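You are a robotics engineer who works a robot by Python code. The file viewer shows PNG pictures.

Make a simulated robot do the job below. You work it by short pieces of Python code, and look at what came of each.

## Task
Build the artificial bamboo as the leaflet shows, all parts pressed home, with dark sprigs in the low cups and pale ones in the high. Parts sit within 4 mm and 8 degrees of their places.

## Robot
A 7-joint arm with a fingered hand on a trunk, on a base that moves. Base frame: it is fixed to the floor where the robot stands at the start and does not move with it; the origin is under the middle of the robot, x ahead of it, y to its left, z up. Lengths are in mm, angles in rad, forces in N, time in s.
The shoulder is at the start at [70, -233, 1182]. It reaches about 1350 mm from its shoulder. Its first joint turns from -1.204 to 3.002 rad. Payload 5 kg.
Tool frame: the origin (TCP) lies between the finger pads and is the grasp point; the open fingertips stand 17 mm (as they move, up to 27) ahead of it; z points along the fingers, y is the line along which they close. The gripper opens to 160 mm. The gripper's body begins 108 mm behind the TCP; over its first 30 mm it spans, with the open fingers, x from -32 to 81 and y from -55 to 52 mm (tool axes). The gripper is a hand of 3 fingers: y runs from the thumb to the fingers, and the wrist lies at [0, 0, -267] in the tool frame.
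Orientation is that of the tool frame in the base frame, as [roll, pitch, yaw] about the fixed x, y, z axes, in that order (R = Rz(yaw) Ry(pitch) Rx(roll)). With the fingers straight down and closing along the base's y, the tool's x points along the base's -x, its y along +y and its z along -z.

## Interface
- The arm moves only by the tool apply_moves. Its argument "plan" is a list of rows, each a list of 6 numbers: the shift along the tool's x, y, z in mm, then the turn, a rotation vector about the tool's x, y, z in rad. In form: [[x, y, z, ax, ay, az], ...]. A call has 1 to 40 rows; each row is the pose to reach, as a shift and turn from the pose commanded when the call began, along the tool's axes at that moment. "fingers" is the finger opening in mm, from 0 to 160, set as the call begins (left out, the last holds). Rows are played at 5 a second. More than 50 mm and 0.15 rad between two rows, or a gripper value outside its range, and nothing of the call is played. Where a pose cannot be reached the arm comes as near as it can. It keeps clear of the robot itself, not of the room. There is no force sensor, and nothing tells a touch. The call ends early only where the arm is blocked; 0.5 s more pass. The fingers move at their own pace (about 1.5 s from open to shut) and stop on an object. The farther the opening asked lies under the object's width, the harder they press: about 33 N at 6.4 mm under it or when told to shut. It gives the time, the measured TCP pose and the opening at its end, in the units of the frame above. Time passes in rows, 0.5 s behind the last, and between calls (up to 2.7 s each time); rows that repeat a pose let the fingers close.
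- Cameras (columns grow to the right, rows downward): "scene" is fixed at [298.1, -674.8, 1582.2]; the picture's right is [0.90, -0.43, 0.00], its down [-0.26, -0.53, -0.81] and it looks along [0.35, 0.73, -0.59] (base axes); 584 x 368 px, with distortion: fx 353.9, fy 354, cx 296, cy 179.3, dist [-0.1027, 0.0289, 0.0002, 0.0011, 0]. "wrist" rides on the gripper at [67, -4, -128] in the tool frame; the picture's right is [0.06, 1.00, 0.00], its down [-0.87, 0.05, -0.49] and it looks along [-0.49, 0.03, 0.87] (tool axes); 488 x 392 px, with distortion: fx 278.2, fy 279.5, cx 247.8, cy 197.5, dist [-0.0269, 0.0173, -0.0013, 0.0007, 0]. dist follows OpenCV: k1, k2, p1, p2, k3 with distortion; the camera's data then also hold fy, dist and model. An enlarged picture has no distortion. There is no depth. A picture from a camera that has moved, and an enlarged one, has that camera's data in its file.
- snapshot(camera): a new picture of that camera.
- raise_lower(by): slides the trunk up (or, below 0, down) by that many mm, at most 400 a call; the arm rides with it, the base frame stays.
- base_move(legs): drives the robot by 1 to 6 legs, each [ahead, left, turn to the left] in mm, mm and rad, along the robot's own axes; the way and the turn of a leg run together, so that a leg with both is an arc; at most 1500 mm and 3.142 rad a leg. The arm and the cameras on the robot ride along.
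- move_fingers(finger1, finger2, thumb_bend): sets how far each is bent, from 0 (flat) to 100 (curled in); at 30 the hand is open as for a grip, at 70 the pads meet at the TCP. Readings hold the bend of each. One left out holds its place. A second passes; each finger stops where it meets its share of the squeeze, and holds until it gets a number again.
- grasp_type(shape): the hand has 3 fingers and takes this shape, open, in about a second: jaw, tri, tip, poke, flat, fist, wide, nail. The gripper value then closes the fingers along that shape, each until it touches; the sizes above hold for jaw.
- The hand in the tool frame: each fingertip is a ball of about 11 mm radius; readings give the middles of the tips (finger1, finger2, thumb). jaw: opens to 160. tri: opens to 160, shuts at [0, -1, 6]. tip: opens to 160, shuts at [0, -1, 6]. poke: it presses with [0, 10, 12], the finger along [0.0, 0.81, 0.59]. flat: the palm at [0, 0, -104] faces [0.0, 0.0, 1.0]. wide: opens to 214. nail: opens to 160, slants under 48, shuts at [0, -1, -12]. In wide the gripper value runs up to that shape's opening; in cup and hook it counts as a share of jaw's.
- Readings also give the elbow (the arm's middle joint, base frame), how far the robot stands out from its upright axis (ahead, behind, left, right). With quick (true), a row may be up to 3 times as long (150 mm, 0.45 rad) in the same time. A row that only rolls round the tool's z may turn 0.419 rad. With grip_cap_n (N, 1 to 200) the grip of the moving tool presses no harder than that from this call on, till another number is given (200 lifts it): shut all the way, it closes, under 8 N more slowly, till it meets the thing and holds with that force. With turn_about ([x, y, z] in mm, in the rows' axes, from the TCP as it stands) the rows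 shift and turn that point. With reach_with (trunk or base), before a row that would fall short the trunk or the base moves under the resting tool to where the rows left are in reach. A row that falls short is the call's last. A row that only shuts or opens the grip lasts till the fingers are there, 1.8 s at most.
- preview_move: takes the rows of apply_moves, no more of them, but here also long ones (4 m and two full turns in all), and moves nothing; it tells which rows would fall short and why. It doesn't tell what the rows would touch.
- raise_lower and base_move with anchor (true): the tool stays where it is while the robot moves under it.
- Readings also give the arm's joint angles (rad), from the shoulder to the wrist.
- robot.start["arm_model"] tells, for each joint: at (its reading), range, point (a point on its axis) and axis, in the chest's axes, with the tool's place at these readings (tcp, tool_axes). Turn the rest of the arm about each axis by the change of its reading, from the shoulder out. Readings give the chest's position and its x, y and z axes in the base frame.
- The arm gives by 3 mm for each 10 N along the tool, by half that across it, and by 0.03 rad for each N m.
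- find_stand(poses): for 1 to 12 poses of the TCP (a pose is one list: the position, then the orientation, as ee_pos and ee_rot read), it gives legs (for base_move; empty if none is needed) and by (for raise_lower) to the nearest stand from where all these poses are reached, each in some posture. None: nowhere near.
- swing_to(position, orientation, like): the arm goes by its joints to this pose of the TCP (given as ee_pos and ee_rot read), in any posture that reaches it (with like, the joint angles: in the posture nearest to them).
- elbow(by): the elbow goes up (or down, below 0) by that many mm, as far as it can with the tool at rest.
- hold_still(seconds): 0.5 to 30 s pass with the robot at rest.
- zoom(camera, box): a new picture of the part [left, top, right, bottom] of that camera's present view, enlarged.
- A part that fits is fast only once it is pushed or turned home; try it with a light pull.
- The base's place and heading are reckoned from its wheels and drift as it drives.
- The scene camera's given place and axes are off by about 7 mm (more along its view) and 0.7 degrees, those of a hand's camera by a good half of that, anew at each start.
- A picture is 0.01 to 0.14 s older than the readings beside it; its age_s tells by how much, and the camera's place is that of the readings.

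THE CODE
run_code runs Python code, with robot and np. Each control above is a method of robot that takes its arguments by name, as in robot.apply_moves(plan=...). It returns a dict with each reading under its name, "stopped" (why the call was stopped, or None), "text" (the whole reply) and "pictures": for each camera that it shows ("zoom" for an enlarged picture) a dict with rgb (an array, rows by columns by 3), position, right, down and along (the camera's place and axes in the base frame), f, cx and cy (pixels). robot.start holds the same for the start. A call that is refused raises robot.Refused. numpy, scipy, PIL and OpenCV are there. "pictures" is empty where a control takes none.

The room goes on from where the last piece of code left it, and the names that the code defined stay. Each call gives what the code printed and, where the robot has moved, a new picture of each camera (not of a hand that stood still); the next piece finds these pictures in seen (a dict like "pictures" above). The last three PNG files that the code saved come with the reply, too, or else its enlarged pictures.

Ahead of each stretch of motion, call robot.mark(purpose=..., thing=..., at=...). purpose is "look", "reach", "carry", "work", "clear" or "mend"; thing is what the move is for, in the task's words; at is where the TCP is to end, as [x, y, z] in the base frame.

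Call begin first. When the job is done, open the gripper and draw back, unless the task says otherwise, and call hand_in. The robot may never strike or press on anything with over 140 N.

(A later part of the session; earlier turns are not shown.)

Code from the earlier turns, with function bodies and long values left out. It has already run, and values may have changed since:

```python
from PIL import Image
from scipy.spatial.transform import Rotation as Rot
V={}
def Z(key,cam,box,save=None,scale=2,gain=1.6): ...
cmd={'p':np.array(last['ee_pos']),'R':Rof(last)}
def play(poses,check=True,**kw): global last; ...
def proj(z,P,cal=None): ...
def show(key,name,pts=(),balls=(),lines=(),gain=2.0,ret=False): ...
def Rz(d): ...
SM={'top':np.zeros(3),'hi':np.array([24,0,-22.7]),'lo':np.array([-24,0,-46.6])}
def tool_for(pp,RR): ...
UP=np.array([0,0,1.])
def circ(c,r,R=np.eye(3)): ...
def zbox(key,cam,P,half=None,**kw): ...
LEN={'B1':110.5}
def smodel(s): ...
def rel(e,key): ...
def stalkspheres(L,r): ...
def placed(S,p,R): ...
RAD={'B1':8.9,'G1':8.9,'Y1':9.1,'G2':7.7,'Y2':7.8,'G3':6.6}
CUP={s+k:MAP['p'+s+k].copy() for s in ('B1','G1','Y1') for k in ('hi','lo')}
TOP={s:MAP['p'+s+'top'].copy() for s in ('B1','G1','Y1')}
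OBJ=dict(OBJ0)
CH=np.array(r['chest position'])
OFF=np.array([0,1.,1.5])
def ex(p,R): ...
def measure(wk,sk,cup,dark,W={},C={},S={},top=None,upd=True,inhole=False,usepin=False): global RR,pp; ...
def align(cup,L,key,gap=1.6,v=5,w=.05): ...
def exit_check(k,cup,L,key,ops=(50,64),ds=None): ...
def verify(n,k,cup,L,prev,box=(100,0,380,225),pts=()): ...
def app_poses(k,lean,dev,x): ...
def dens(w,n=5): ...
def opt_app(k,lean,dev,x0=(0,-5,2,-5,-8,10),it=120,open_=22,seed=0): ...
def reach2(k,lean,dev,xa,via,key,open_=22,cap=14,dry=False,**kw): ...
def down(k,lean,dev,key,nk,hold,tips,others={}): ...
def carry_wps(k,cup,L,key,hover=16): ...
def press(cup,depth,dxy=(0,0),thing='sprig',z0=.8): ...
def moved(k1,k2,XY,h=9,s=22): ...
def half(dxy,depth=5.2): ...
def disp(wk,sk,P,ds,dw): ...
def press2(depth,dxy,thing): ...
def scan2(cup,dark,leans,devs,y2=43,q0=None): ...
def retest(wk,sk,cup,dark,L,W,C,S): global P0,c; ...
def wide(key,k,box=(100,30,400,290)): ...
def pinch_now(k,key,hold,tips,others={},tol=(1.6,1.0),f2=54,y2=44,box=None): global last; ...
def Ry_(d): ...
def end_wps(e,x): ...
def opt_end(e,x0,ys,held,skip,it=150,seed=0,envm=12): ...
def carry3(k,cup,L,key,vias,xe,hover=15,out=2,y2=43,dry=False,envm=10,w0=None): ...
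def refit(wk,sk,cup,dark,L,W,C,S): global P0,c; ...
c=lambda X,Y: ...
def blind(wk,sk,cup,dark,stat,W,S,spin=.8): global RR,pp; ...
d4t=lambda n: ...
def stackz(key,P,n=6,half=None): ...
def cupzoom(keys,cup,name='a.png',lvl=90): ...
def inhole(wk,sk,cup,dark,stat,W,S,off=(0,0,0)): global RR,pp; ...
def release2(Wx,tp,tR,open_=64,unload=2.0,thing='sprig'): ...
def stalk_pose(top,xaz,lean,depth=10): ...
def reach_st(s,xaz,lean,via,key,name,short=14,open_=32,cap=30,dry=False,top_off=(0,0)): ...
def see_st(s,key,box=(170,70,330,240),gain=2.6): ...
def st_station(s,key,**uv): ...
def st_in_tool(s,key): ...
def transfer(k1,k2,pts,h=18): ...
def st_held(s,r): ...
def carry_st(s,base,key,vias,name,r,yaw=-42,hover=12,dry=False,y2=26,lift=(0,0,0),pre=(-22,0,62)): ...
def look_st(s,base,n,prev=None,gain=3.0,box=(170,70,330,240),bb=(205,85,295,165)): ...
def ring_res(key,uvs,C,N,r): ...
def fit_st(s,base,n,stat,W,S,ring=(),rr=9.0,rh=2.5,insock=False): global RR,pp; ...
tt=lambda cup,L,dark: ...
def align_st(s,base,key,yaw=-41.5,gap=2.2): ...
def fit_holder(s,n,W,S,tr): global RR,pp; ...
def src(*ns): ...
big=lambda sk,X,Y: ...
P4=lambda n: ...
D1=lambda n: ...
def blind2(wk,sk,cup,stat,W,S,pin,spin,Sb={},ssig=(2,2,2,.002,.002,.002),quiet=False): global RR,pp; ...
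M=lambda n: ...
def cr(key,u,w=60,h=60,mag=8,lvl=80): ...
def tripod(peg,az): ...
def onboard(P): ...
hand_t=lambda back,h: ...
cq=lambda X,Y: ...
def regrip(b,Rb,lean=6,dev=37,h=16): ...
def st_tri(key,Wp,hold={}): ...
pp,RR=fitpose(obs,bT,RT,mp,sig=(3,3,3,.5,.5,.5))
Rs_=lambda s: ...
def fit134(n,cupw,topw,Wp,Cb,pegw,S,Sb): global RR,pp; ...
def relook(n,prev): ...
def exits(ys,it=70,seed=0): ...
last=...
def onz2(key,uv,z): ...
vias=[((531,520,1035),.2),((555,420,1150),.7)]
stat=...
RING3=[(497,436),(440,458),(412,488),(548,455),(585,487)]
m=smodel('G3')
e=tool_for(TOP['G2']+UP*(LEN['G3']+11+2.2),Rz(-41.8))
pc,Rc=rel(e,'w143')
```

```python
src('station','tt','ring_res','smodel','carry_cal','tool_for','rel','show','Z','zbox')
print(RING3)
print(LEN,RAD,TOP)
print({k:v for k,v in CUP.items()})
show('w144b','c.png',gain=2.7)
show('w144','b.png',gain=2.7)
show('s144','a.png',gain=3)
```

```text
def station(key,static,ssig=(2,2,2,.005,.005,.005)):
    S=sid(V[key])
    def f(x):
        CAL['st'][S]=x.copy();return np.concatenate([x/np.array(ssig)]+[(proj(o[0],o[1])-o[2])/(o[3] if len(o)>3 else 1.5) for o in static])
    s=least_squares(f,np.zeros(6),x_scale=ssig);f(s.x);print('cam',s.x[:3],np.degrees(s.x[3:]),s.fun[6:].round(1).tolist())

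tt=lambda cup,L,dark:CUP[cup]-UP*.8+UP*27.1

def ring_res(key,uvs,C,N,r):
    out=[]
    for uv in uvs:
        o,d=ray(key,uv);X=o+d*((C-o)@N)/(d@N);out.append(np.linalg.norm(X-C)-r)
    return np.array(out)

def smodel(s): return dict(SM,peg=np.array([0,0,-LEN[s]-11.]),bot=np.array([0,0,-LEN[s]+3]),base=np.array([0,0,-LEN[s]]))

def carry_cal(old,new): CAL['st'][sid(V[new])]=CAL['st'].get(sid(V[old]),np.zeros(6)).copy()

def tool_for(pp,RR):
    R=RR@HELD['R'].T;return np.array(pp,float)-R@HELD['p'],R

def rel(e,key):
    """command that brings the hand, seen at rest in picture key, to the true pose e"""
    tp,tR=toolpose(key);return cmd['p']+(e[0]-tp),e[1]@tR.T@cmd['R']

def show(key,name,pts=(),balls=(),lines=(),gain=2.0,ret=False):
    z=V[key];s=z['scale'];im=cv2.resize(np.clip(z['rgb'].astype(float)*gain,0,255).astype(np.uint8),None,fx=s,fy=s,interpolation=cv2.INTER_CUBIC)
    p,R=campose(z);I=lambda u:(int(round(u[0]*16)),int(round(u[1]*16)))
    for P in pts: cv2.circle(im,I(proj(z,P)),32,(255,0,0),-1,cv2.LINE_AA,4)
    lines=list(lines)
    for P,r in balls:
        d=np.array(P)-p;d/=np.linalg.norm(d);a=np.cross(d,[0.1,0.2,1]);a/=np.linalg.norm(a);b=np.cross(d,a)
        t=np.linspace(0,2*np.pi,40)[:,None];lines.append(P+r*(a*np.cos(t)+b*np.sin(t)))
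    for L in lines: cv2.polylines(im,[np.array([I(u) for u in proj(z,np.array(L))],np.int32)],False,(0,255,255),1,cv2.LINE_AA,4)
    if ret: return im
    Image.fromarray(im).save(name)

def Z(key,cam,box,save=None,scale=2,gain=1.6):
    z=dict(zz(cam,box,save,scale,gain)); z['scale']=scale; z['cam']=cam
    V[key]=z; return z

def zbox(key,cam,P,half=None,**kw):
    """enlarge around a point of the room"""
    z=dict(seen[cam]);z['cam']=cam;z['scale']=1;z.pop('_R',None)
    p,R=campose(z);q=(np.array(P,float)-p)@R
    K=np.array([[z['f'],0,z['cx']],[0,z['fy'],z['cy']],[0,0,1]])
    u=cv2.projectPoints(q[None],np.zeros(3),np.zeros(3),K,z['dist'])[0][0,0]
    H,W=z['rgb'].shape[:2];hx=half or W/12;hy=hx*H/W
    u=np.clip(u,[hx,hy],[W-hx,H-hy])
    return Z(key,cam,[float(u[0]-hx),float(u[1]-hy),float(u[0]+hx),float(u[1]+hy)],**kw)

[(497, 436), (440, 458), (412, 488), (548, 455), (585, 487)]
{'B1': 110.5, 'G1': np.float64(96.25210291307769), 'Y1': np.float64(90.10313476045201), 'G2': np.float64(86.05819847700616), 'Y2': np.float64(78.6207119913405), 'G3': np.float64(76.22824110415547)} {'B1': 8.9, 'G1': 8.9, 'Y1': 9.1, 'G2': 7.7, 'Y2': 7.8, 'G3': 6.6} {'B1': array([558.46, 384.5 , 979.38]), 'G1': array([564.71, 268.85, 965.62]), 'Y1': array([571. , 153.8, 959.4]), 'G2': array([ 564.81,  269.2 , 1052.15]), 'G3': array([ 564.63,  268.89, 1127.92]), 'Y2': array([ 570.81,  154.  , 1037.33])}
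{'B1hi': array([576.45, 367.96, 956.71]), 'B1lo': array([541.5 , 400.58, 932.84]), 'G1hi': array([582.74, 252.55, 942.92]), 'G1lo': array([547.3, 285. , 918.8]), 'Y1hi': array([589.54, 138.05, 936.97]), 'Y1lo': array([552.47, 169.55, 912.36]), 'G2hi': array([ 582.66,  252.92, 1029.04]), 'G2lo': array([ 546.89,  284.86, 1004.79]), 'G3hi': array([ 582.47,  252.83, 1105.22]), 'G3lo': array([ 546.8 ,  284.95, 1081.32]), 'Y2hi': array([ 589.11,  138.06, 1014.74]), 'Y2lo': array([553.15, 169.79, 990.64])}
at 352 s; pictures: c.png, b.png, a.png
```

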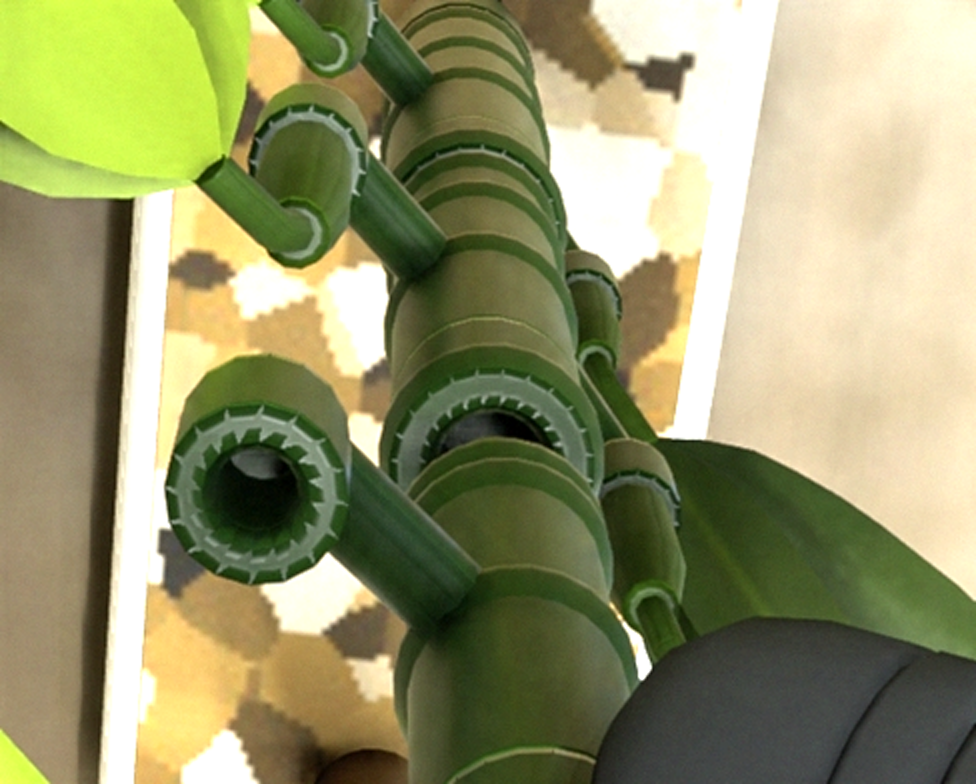

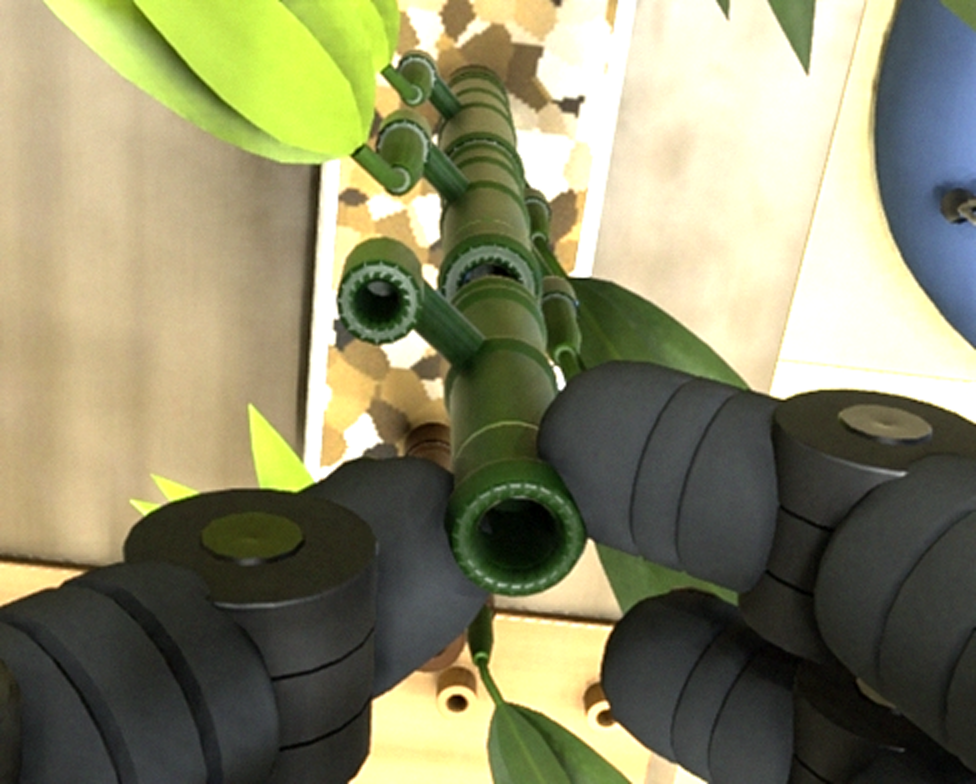

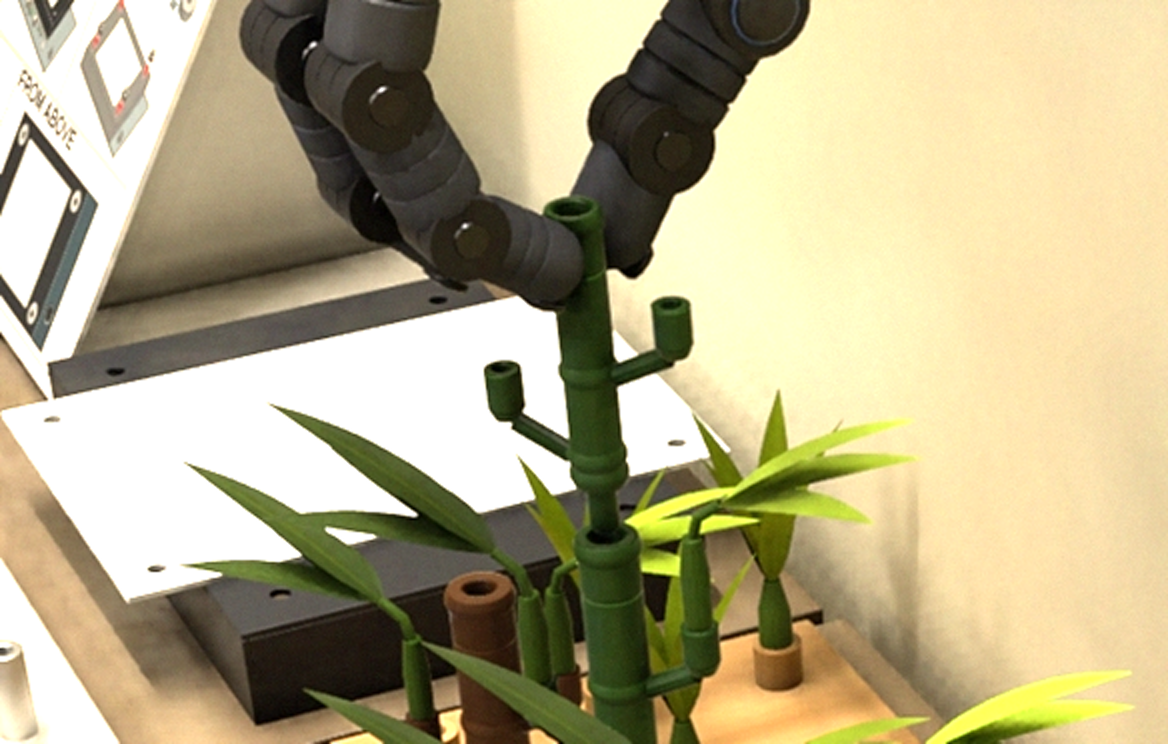

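```python
ring=[(497,437),(440,459),(412,489),(548,456),(585,488)]
stat=[('w144b',TOP['G2'],(493,467),1.5),('w144b',tt('G2hi',0,0),(301,232),3),('w144b',tt('G2lo',0,0),(652,607),3),('w144b',tt('G1lo',0,0),(596,360),3)]
fit_st('G3','G2',144,stat,{'top':(517,537),'hi':(378,300)},{'top':(574,207),'hi':(671,302),'lo':(504,368),'peg':(604,526)},ring,rr=7.7)
print(np.degrees(RR[:2,2]),np.degrees(np.arctan2(RR[1,0],RR[0,0])))
m=smodel('G3')
Z('s144c','scene',[V['s144']['cx'] and 0,0,10,10]) if 0 else None
zbox('s144z','scene',TOP['G2']+UP*6,half=16)
show('s144z','a.png',gain=3.2,pts=[TOP['G2'],pp+RR@m['peg'],pp+RR@m['base']])
show('w144b','c.png',lines=[circ(TOP['G2'],9.2,np.eye(3)),circ(TOP['G2'],4.5,np.eye(3)),circ(pp-RR[:,2]*(LEN['G3']-2.5),7.7,RR),circ(pp+RR@m['peg'],3.8,RR)],gain=2.7)
```

```text
cam [-1.45  1.29  1.12] [ 0.04 -0.05  0.  ] [0.6, 1.0, -0.5, -1.0, 0.3, -1.0, -1.2, 0.0]
fit [ 564.63  269.28 1142.93] tilt [-0.13 -0.17] yaw -41.6 sd [0.12 0.18 0.17] [0.17 0.15 0.43] res [-1.5 -0.1  0.6  1.7 -0.7  1.7  0.1  2.6 -1.  -0.2  0.6 -4.6 -0.3 -0.9 -0.8 -1.9 -1.3]
peg-sock [0.02 0.33 3.56] base-sock [-0.    0.3  14.56] top [-0.18  0.08]
[-0.13 -0.17] -41.55200306342481
at 352 s; pictures: a.png, c.png
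```

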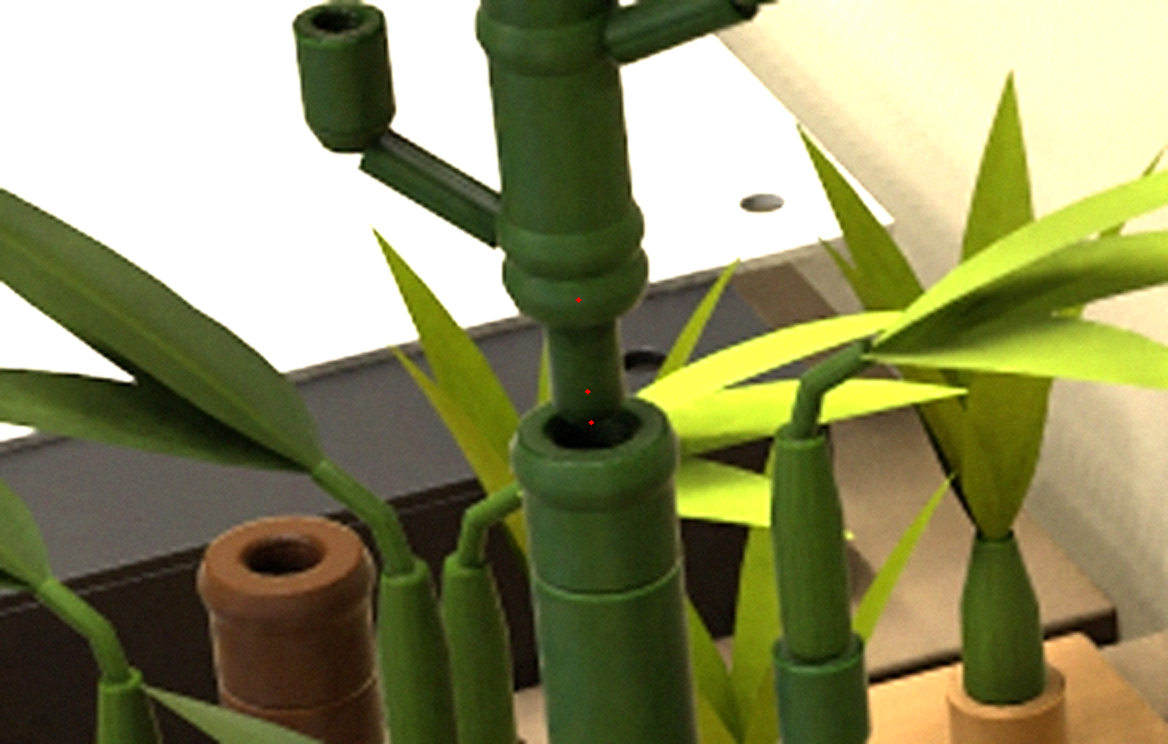

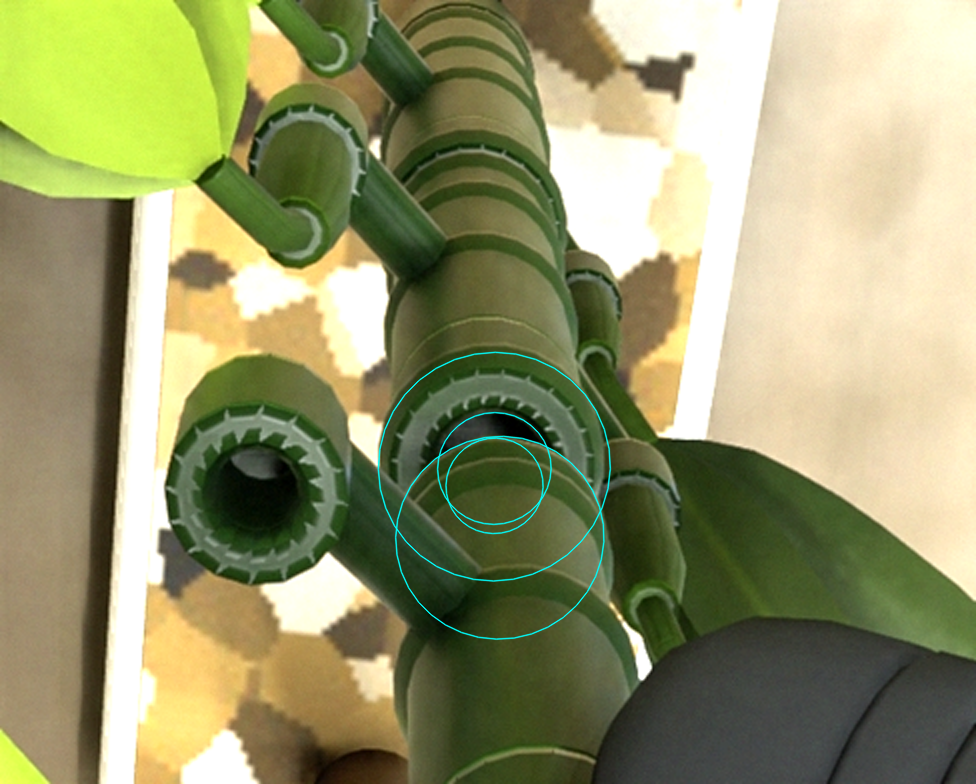

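```python
p0=cmd['p'].copy();R0=cmd['R'];d=np.array([.2,-.3,0])
robot.mark(purpose='work',thing='top green stalk piece',at=list(p0+OFF+d-UP*18))
play([(p0+d-UP*z,R0) for z in (1,3.5,6.5,9.5)])
look_st('G3','G2',145,prev='w144')
zbox('s145z','scene',TOP['G2']+UP*6,half=16)
show('s145z','b.png',gain=3.2)
```

```text
t 353.4 n 4 ee [566.8, 276.2, 1126.7] err [-1.7  0.9  2. ] [ 0.09 -0.32  0.32] gap 15.0 tips [[14.8, 16.3, 3.9], [-15.0, 27.0, 6.1], [0.5, -9.6, 4.4]] q [ 2.77  0.1  -2.28  1.52 -1.26  1.2  -0.53] stop None
pred peg-top [-1.44  0.21 -7.79] [-0.27 -0.16]
w145 {'top': [515.0, 537.0], 'hi': [379.0, 303.0], 'lo': [600.0, 506.0], 'peg': [491.0, 299.0], 'base': [493.0, 319.0]} sock [483. 310.]
w145b {'top': [545.0, 993.0], 'hi': [256.0, 494.0], 'lo': [726.0, 927.0], 'peg': [494.0, 486.0], 'base': [498.0, 529.0]} sock [478. 510.]
s145 {'top': [571.0, 253.0], 'hi': [669.0, 347.0], 'lo': [502.0, 410.0], 'peg': [603.0, 561.0], 'base': [599.0, 524.0]} sock [606. 534.]
at 353 s; pictures: scene, wrist, a.png, c.png, b.png
```

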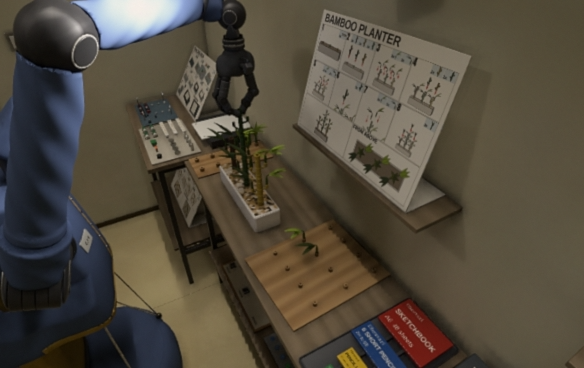

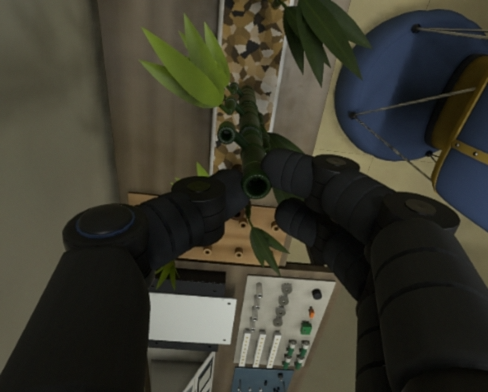

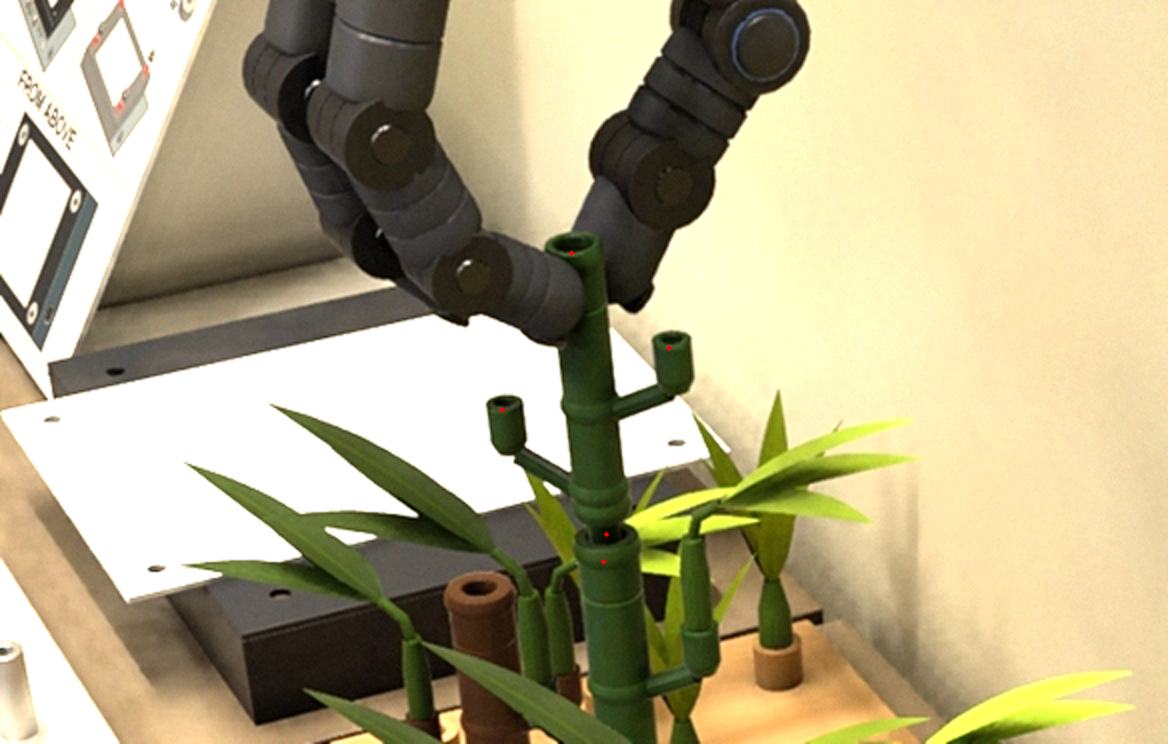

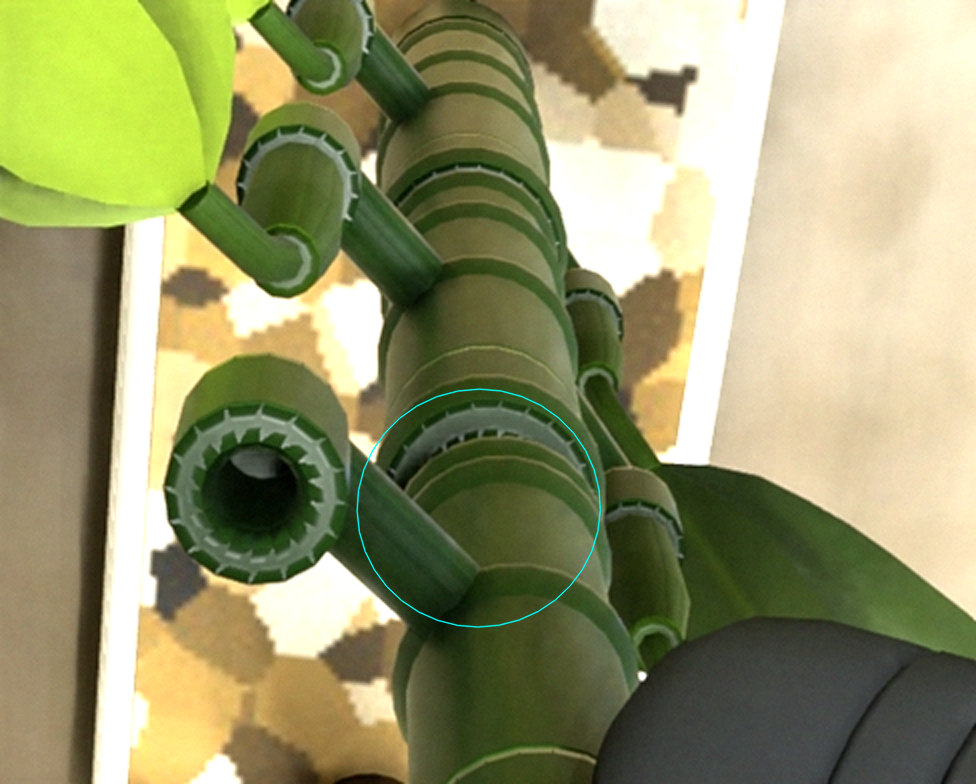

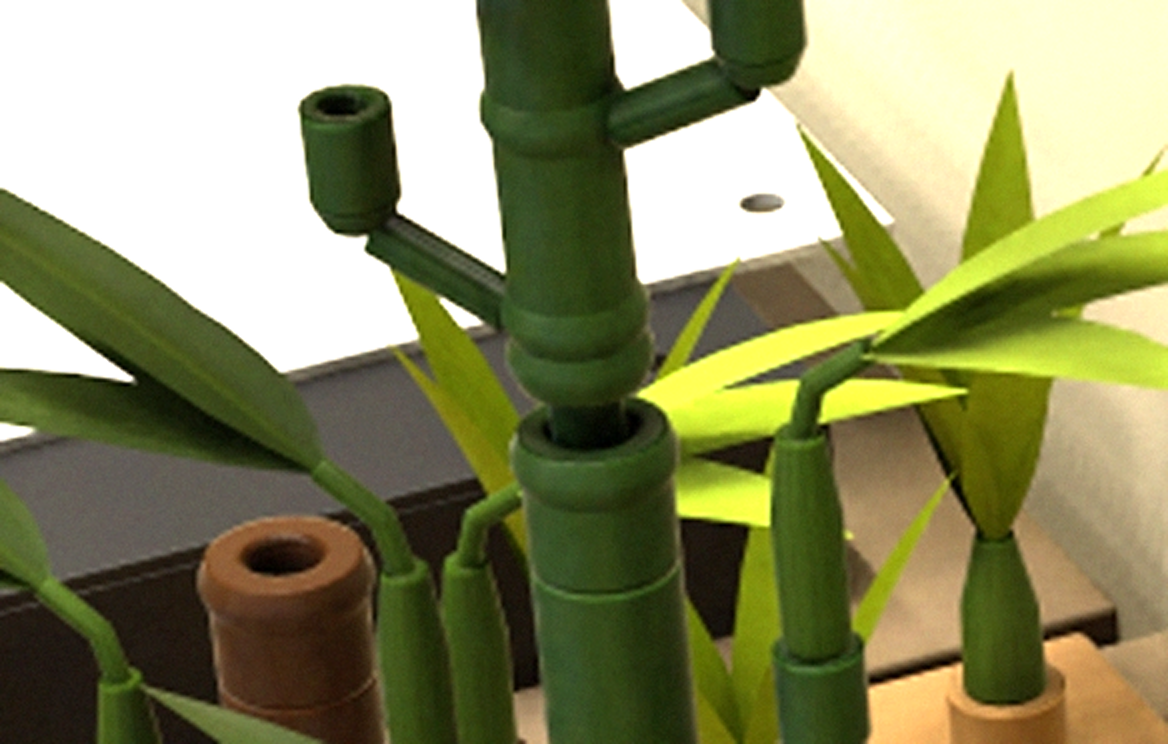

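```python
p0=cmd['p'].copy();R0=cmd['R']
play([(p0-UP*z,R0) for z in (3,5.5,7.5,8.8,9.6)])
look_st('G3','G2',146,prev='w145')
zbox('s146z','scene',TOP['G2']+UP*6,half=16)
show('s146z','b.png',gain=3.2)
```

```text
t 354.9 n 5 ee [566.6, 276.3, 1118.6] err [-1.9  1.   3.5] [ 0.09 -0.32  0.32] gap 14.3 tips [[14.8, 16.3, 3.9], [-15.0, 27.0, 6.1], [-0.6, -9.2, 4.1]] q [ 2.76  0.12 -2.27  1.54 -1.25  1.18 -0.52] stop None
pred peg-top [ -0.8    0.46 -13.18] [-0.16 -0.04]
w146 {'top': [515.0, 537.0], 'hi': [379.0, 303.0], 'lo': [600.0, 506.0], 'peg': [491.0, 299.0], 'base': [493.0, 319.0]} sock [489. 319.]
w146b {'top': [545.0, 993.0], 'hi': [256.0, 494.0], 'lo': [726.0, 927.0], 'peg': [494.0, 486.0], 'base': [498.0, 529.0]} sock [489. 530.]
s146 {'top': [576.0, 271.0], 'hi': [673.0, 366.0], 'lo': [506.0, 427.0], 'peg': [607.0, 579.0], 'base': [603.0, 541.0]} sock [606. 534.]
at 355 s; pictures: scene, wrist, a.png, c.png, b.png
```

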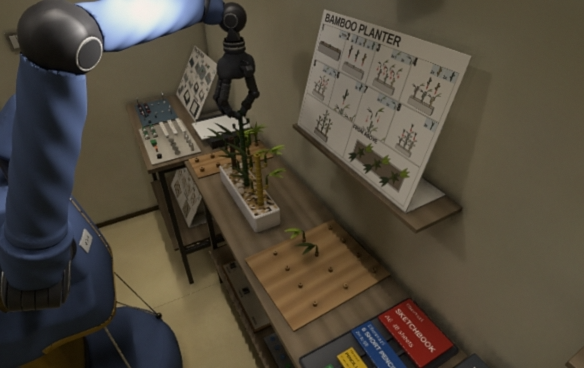

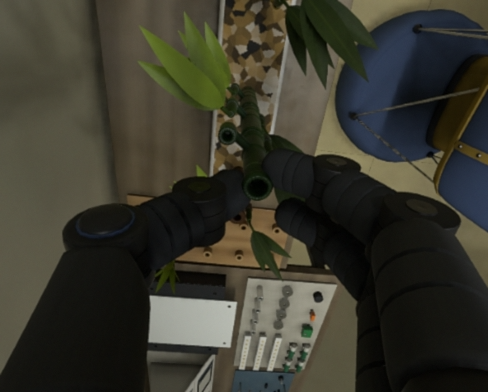

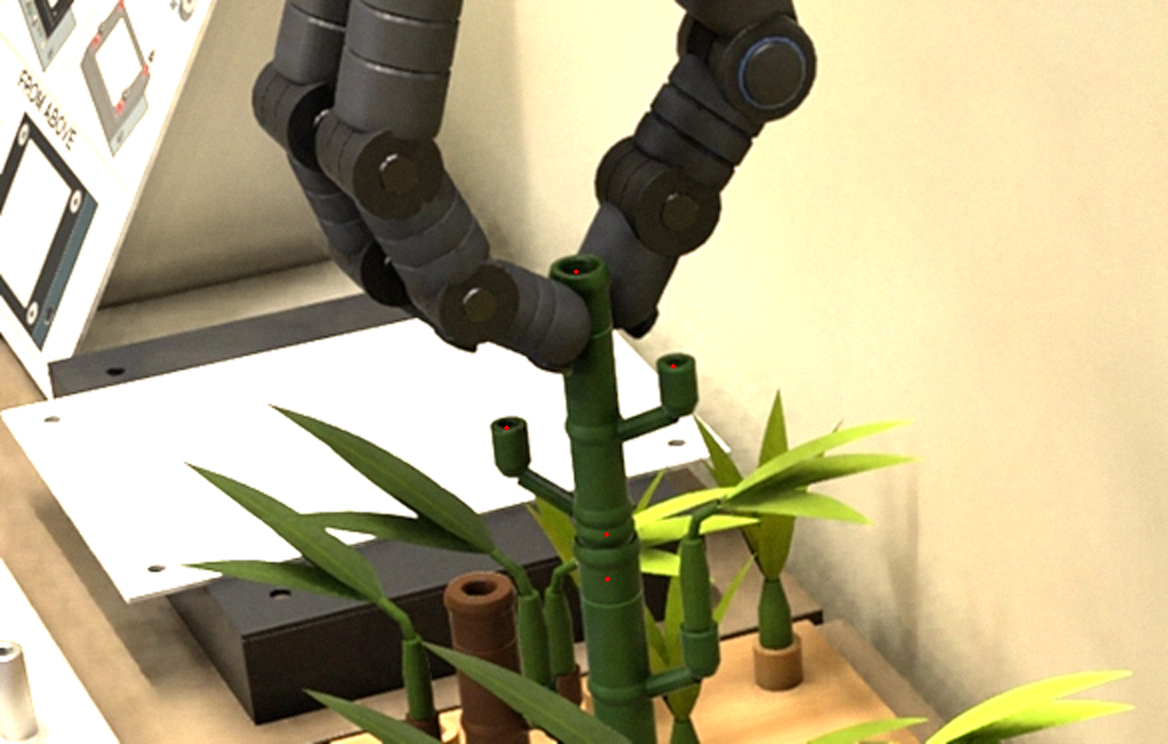

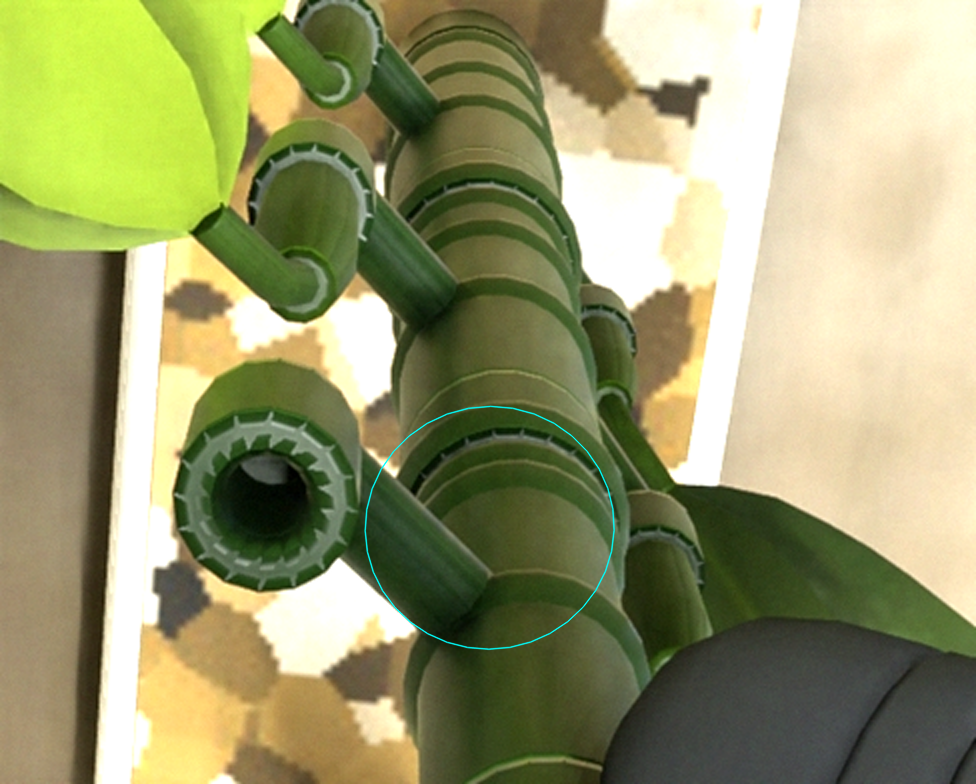

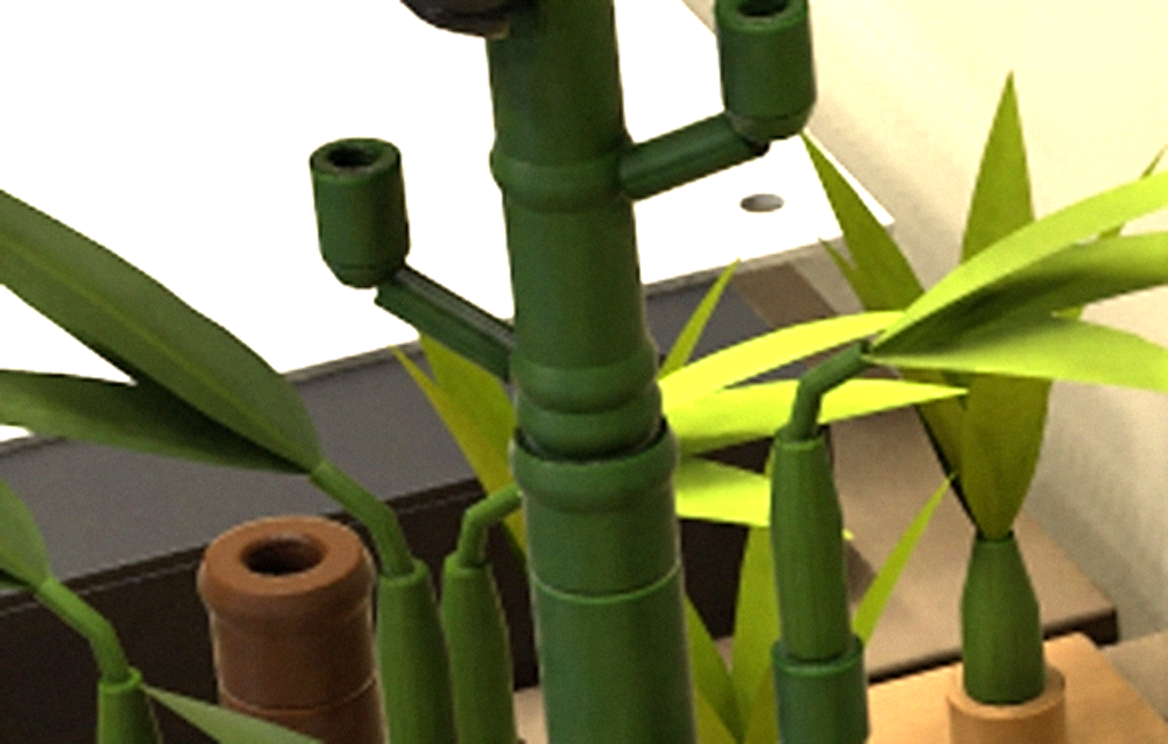

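```python
p0=cmd['p'].copy();R0=cmd['R']
play([(p0+UP*z,R0) for z in (3,5,6.3)])
look_st('G3','G2',147,prev='w146')
zbox('s147z','scene',TOP['G2']+UP*6,half=16)
show('s147z','b.png',gain=3.2)
```

```text
t 355.5 n 3 ee [567.7, 276.8, 1120.1] err [-0.8  1.5 -1.3] [ 0.09 -0.32  0.32] gap 14.7 tips [[14.8, 16.3, 3.9], [-15.0, 27.0, 6.1], [-0.6, -9.2, 4.1]] q [ 2.76  0.11 -2.27  1.53 -1.25  1.19 -0.52] stop None
pred peg-top [ -0.27   0.81 -11.05] [-0.16 -0.17]
w147 {'top': [515.0, 537.0], 'hi': [379.0, 303.0], 'lo': [600.0, 506.0], 'peg': [491.0, 299.0], 'base': [493.0, 319.0]} sock [492. 314.]
w147b {'top': [545.0, 993.0], 'hi': [256.0, 494.0], 'lo': [726.0, 927.0], 'peg': [494.0, 486.0], 'base': [498.0, 529.0]} sock [496. 518.]
s147 {'top': [577.0, 263.0], 'hi': [674.0, 357.0], 'lo': [507.0, 419.0], 'peg': [608.0, 570.0], 'base': [604.0, 533.0]} sock [606. 534.]
at 356 s; pictures: scene, wrist, a.png, c.png, b.png
```

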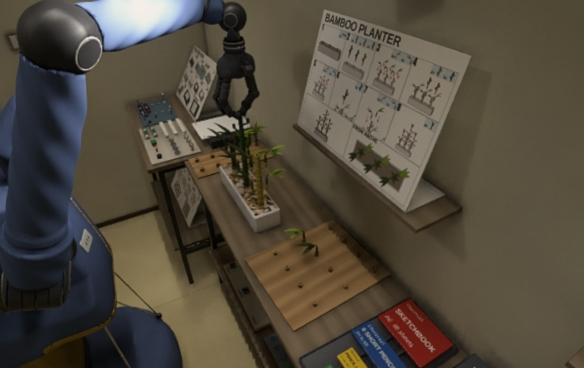

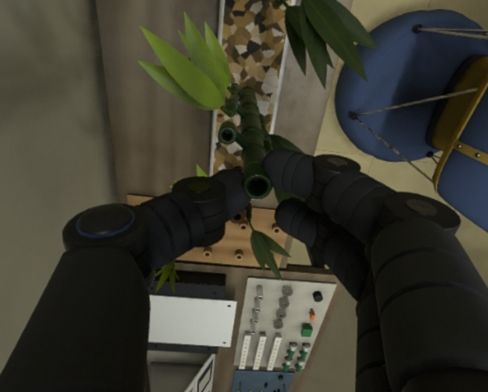

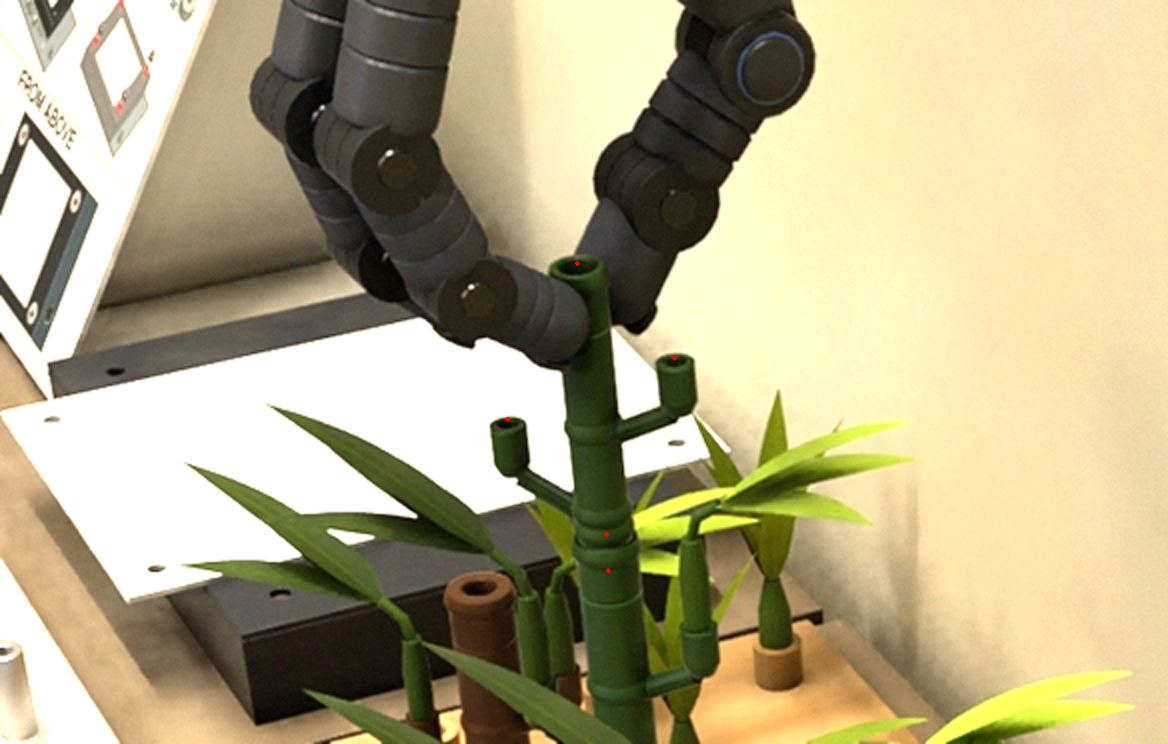

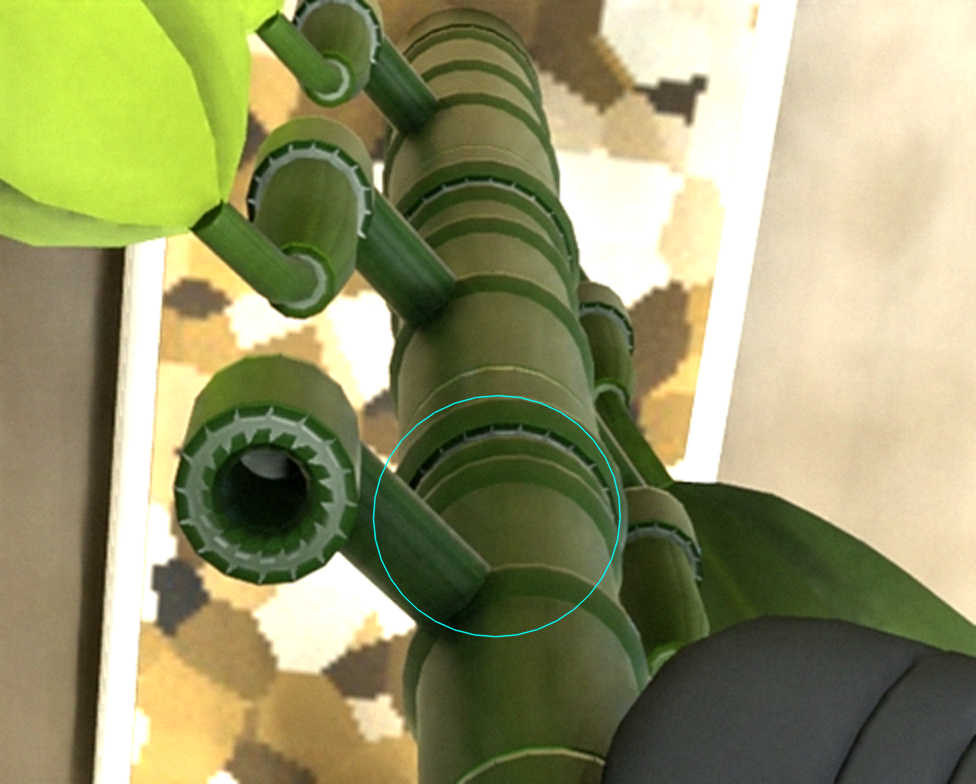

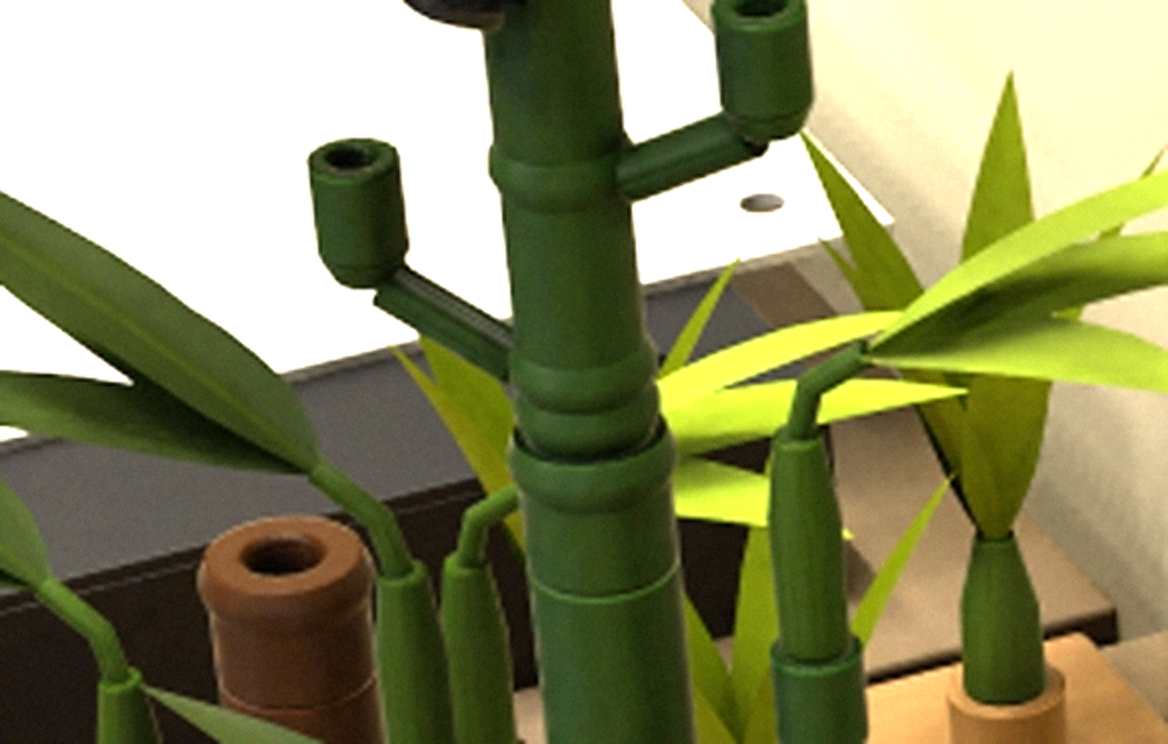

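```python
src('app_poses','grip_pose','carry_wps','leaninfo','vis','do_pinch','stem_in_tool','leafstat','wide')
# G3 from scene s146 (unloaded lateral)
for nm,uv,P in (('top',(579,266),TOP['G2']+UP*(LEN['G3']-.2)),):
    print(proj('s146',P))
TOP['G3']=TOP['G2']+UP*(LEN['G3']-.2)
for c_ in ('hi','lo'): CUP['G3'+c_]=TOP['G3']+Rz(-42)@SM[c_];print(c_,CUP['G3'+c_],proj('s146',CUP['G3'+c_]))
OBJ['G3']=placed(stalkspheres(LEN['G3'],RAD['G3']),TOP['G3'],Rz(-42))
print(CH,last['chest'] if 'chest' in last else [k for k in last])
scan2('G3lo',True,(20,30),(10,20,30))
scan2('G3hi',False,(20,30),(10,20,30))
```

```text
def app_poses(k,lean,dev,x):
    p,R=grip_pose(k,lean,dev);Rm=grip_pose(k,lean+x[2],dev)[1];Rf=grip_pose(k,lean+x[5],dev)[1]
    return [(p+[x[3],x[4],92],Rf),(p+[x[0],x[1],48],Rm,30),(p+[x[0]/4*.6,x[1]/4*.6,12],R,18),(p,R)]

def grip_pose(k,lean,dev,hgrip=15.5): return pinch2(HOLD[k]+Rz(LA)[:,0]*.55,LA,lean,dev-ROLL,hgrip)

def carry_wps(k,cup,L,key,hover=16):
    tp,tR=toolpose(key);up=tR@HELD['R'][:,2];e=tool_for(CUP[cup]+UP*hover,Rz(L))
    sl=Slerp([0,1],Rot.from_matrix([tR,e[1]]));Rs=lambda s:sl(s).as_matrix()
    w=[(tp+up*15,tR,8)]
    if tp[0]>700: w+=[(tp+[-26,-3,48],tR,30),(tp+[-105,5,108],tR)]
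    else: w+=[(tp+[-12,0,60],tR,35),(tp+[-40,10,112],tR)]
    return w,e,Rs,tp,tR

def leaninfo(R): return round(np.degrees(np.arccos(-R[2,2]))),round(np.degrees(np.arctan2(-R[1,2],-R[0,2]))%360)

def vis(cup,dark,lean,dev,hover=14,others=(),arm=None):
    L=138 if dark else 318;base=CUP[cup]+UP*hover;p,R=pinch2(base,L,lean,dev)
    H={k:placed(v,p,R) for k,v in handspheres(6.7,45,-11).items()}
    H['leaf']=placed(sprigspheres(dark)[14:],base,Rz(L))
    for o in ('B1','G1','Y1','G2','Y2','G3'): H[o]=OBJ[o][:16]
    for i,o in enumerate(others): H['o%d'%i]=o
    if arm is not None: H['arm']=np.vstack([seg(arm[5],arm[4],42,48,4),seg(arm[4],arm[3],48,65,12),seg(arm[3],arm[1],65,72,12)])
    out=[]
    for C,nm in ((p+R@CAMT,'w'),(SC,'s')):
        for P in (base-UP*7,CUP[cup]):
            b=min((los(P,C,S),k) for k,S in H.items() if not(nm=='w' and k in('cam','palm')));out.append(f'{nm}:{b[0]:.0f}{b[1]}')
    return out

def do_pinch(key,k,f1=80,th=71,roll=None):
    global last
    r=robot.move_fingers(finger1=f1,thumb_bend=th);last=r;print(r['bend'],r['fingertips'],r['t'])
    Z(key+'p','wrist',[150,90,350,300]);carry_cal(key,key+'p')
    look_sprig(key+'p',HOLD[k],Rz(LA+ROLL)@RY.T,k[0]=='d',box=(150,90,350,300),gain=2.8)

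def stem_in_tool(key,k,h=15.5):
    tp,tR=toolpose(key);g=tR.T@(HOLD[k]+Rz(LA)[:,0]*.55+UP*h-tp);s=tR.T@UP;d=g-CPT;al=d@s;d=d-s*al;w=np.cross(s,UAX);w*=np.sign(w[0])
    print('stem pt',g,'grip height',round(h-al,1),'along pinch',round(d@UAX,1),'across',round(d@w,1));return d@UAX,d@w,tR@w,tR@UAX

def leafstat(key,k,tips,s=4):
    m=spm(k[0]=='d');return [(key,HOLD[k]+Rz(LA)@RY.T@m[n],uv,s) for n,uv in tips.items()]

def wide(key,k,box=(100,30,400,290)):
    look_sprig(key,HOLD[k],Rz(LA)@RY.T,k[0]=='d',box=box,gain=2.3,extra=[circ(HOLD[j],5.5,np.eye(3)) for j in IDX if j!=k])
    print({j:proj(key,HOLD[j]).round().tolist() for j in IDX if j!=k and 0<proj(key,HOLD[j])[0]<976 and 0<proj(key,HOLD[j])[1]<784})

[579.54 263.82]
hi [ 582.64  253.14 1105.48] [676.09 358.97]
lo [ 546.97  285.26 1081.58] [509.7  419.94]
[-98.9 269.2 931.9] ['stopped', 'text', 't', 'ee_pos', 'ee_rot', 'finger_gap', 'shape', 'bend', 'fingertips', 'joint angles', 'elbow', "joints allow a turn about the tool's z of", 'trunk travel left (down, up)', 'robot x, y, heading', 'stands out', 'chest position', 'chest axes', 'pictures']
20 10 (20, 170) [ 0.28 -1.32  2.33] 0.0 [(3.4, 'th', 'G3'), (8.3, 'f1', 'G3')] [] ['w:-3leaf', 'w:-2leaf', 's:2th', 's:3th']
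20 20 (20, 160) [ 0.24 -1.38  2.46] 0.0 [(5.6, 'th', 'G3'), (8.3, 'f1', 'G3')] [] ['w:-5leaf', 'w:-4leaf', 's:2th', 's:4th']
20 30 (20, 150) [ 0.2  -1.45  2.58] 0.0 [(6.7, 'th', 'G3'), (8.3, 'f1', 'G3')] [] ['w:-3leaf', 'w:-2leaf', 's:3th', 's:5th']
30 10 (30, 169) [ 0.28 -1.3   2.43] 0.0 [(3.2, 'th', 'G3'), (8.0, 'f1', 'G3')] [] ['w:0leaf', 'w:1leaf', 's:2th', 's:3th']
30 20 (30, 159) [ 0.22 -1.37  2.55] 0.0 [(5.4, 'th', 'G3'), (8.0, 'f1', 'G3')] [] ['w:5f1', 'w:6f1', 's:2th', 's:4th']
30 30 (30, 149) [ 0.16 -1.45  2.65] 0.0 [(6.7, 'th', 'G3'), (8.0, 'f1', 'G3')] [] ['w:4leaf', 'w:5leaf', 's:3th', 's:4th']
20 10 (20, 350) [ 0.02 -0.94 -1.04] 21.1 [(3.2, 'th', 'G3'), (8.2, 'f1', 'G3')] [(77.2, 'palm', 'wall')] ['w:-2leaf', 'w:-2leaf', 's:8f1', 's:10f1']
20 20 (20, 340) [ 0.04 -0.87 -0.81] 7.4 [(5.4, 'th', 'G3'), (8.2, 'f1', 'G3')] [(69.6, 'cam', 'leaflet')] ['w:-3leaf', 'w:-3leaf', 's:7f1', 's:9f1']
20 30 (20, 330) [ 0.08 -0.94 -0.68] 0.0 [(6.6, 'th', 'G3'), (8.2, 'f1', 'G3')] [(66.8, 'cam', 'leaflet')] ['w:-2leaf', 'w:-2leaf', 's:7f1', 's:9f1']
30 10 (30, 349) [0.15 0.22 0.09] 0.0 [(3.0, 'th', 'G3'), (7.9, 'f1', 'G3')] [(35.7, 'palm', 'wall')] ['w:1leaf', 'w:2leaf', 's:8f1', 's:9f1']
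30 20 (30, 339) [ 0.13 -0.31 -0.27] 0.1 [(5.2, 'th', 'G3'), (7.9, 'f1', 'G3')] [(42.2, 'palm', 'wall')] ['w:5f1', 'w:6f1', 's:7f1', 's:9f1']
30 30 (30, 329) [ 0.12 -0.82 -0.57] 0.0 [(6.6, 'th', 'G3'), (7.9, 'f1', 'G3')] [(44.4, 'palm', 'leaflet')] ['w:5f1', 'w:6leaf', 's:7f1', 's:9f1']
at 356 s; pictures: none, as the robot has not moved
```

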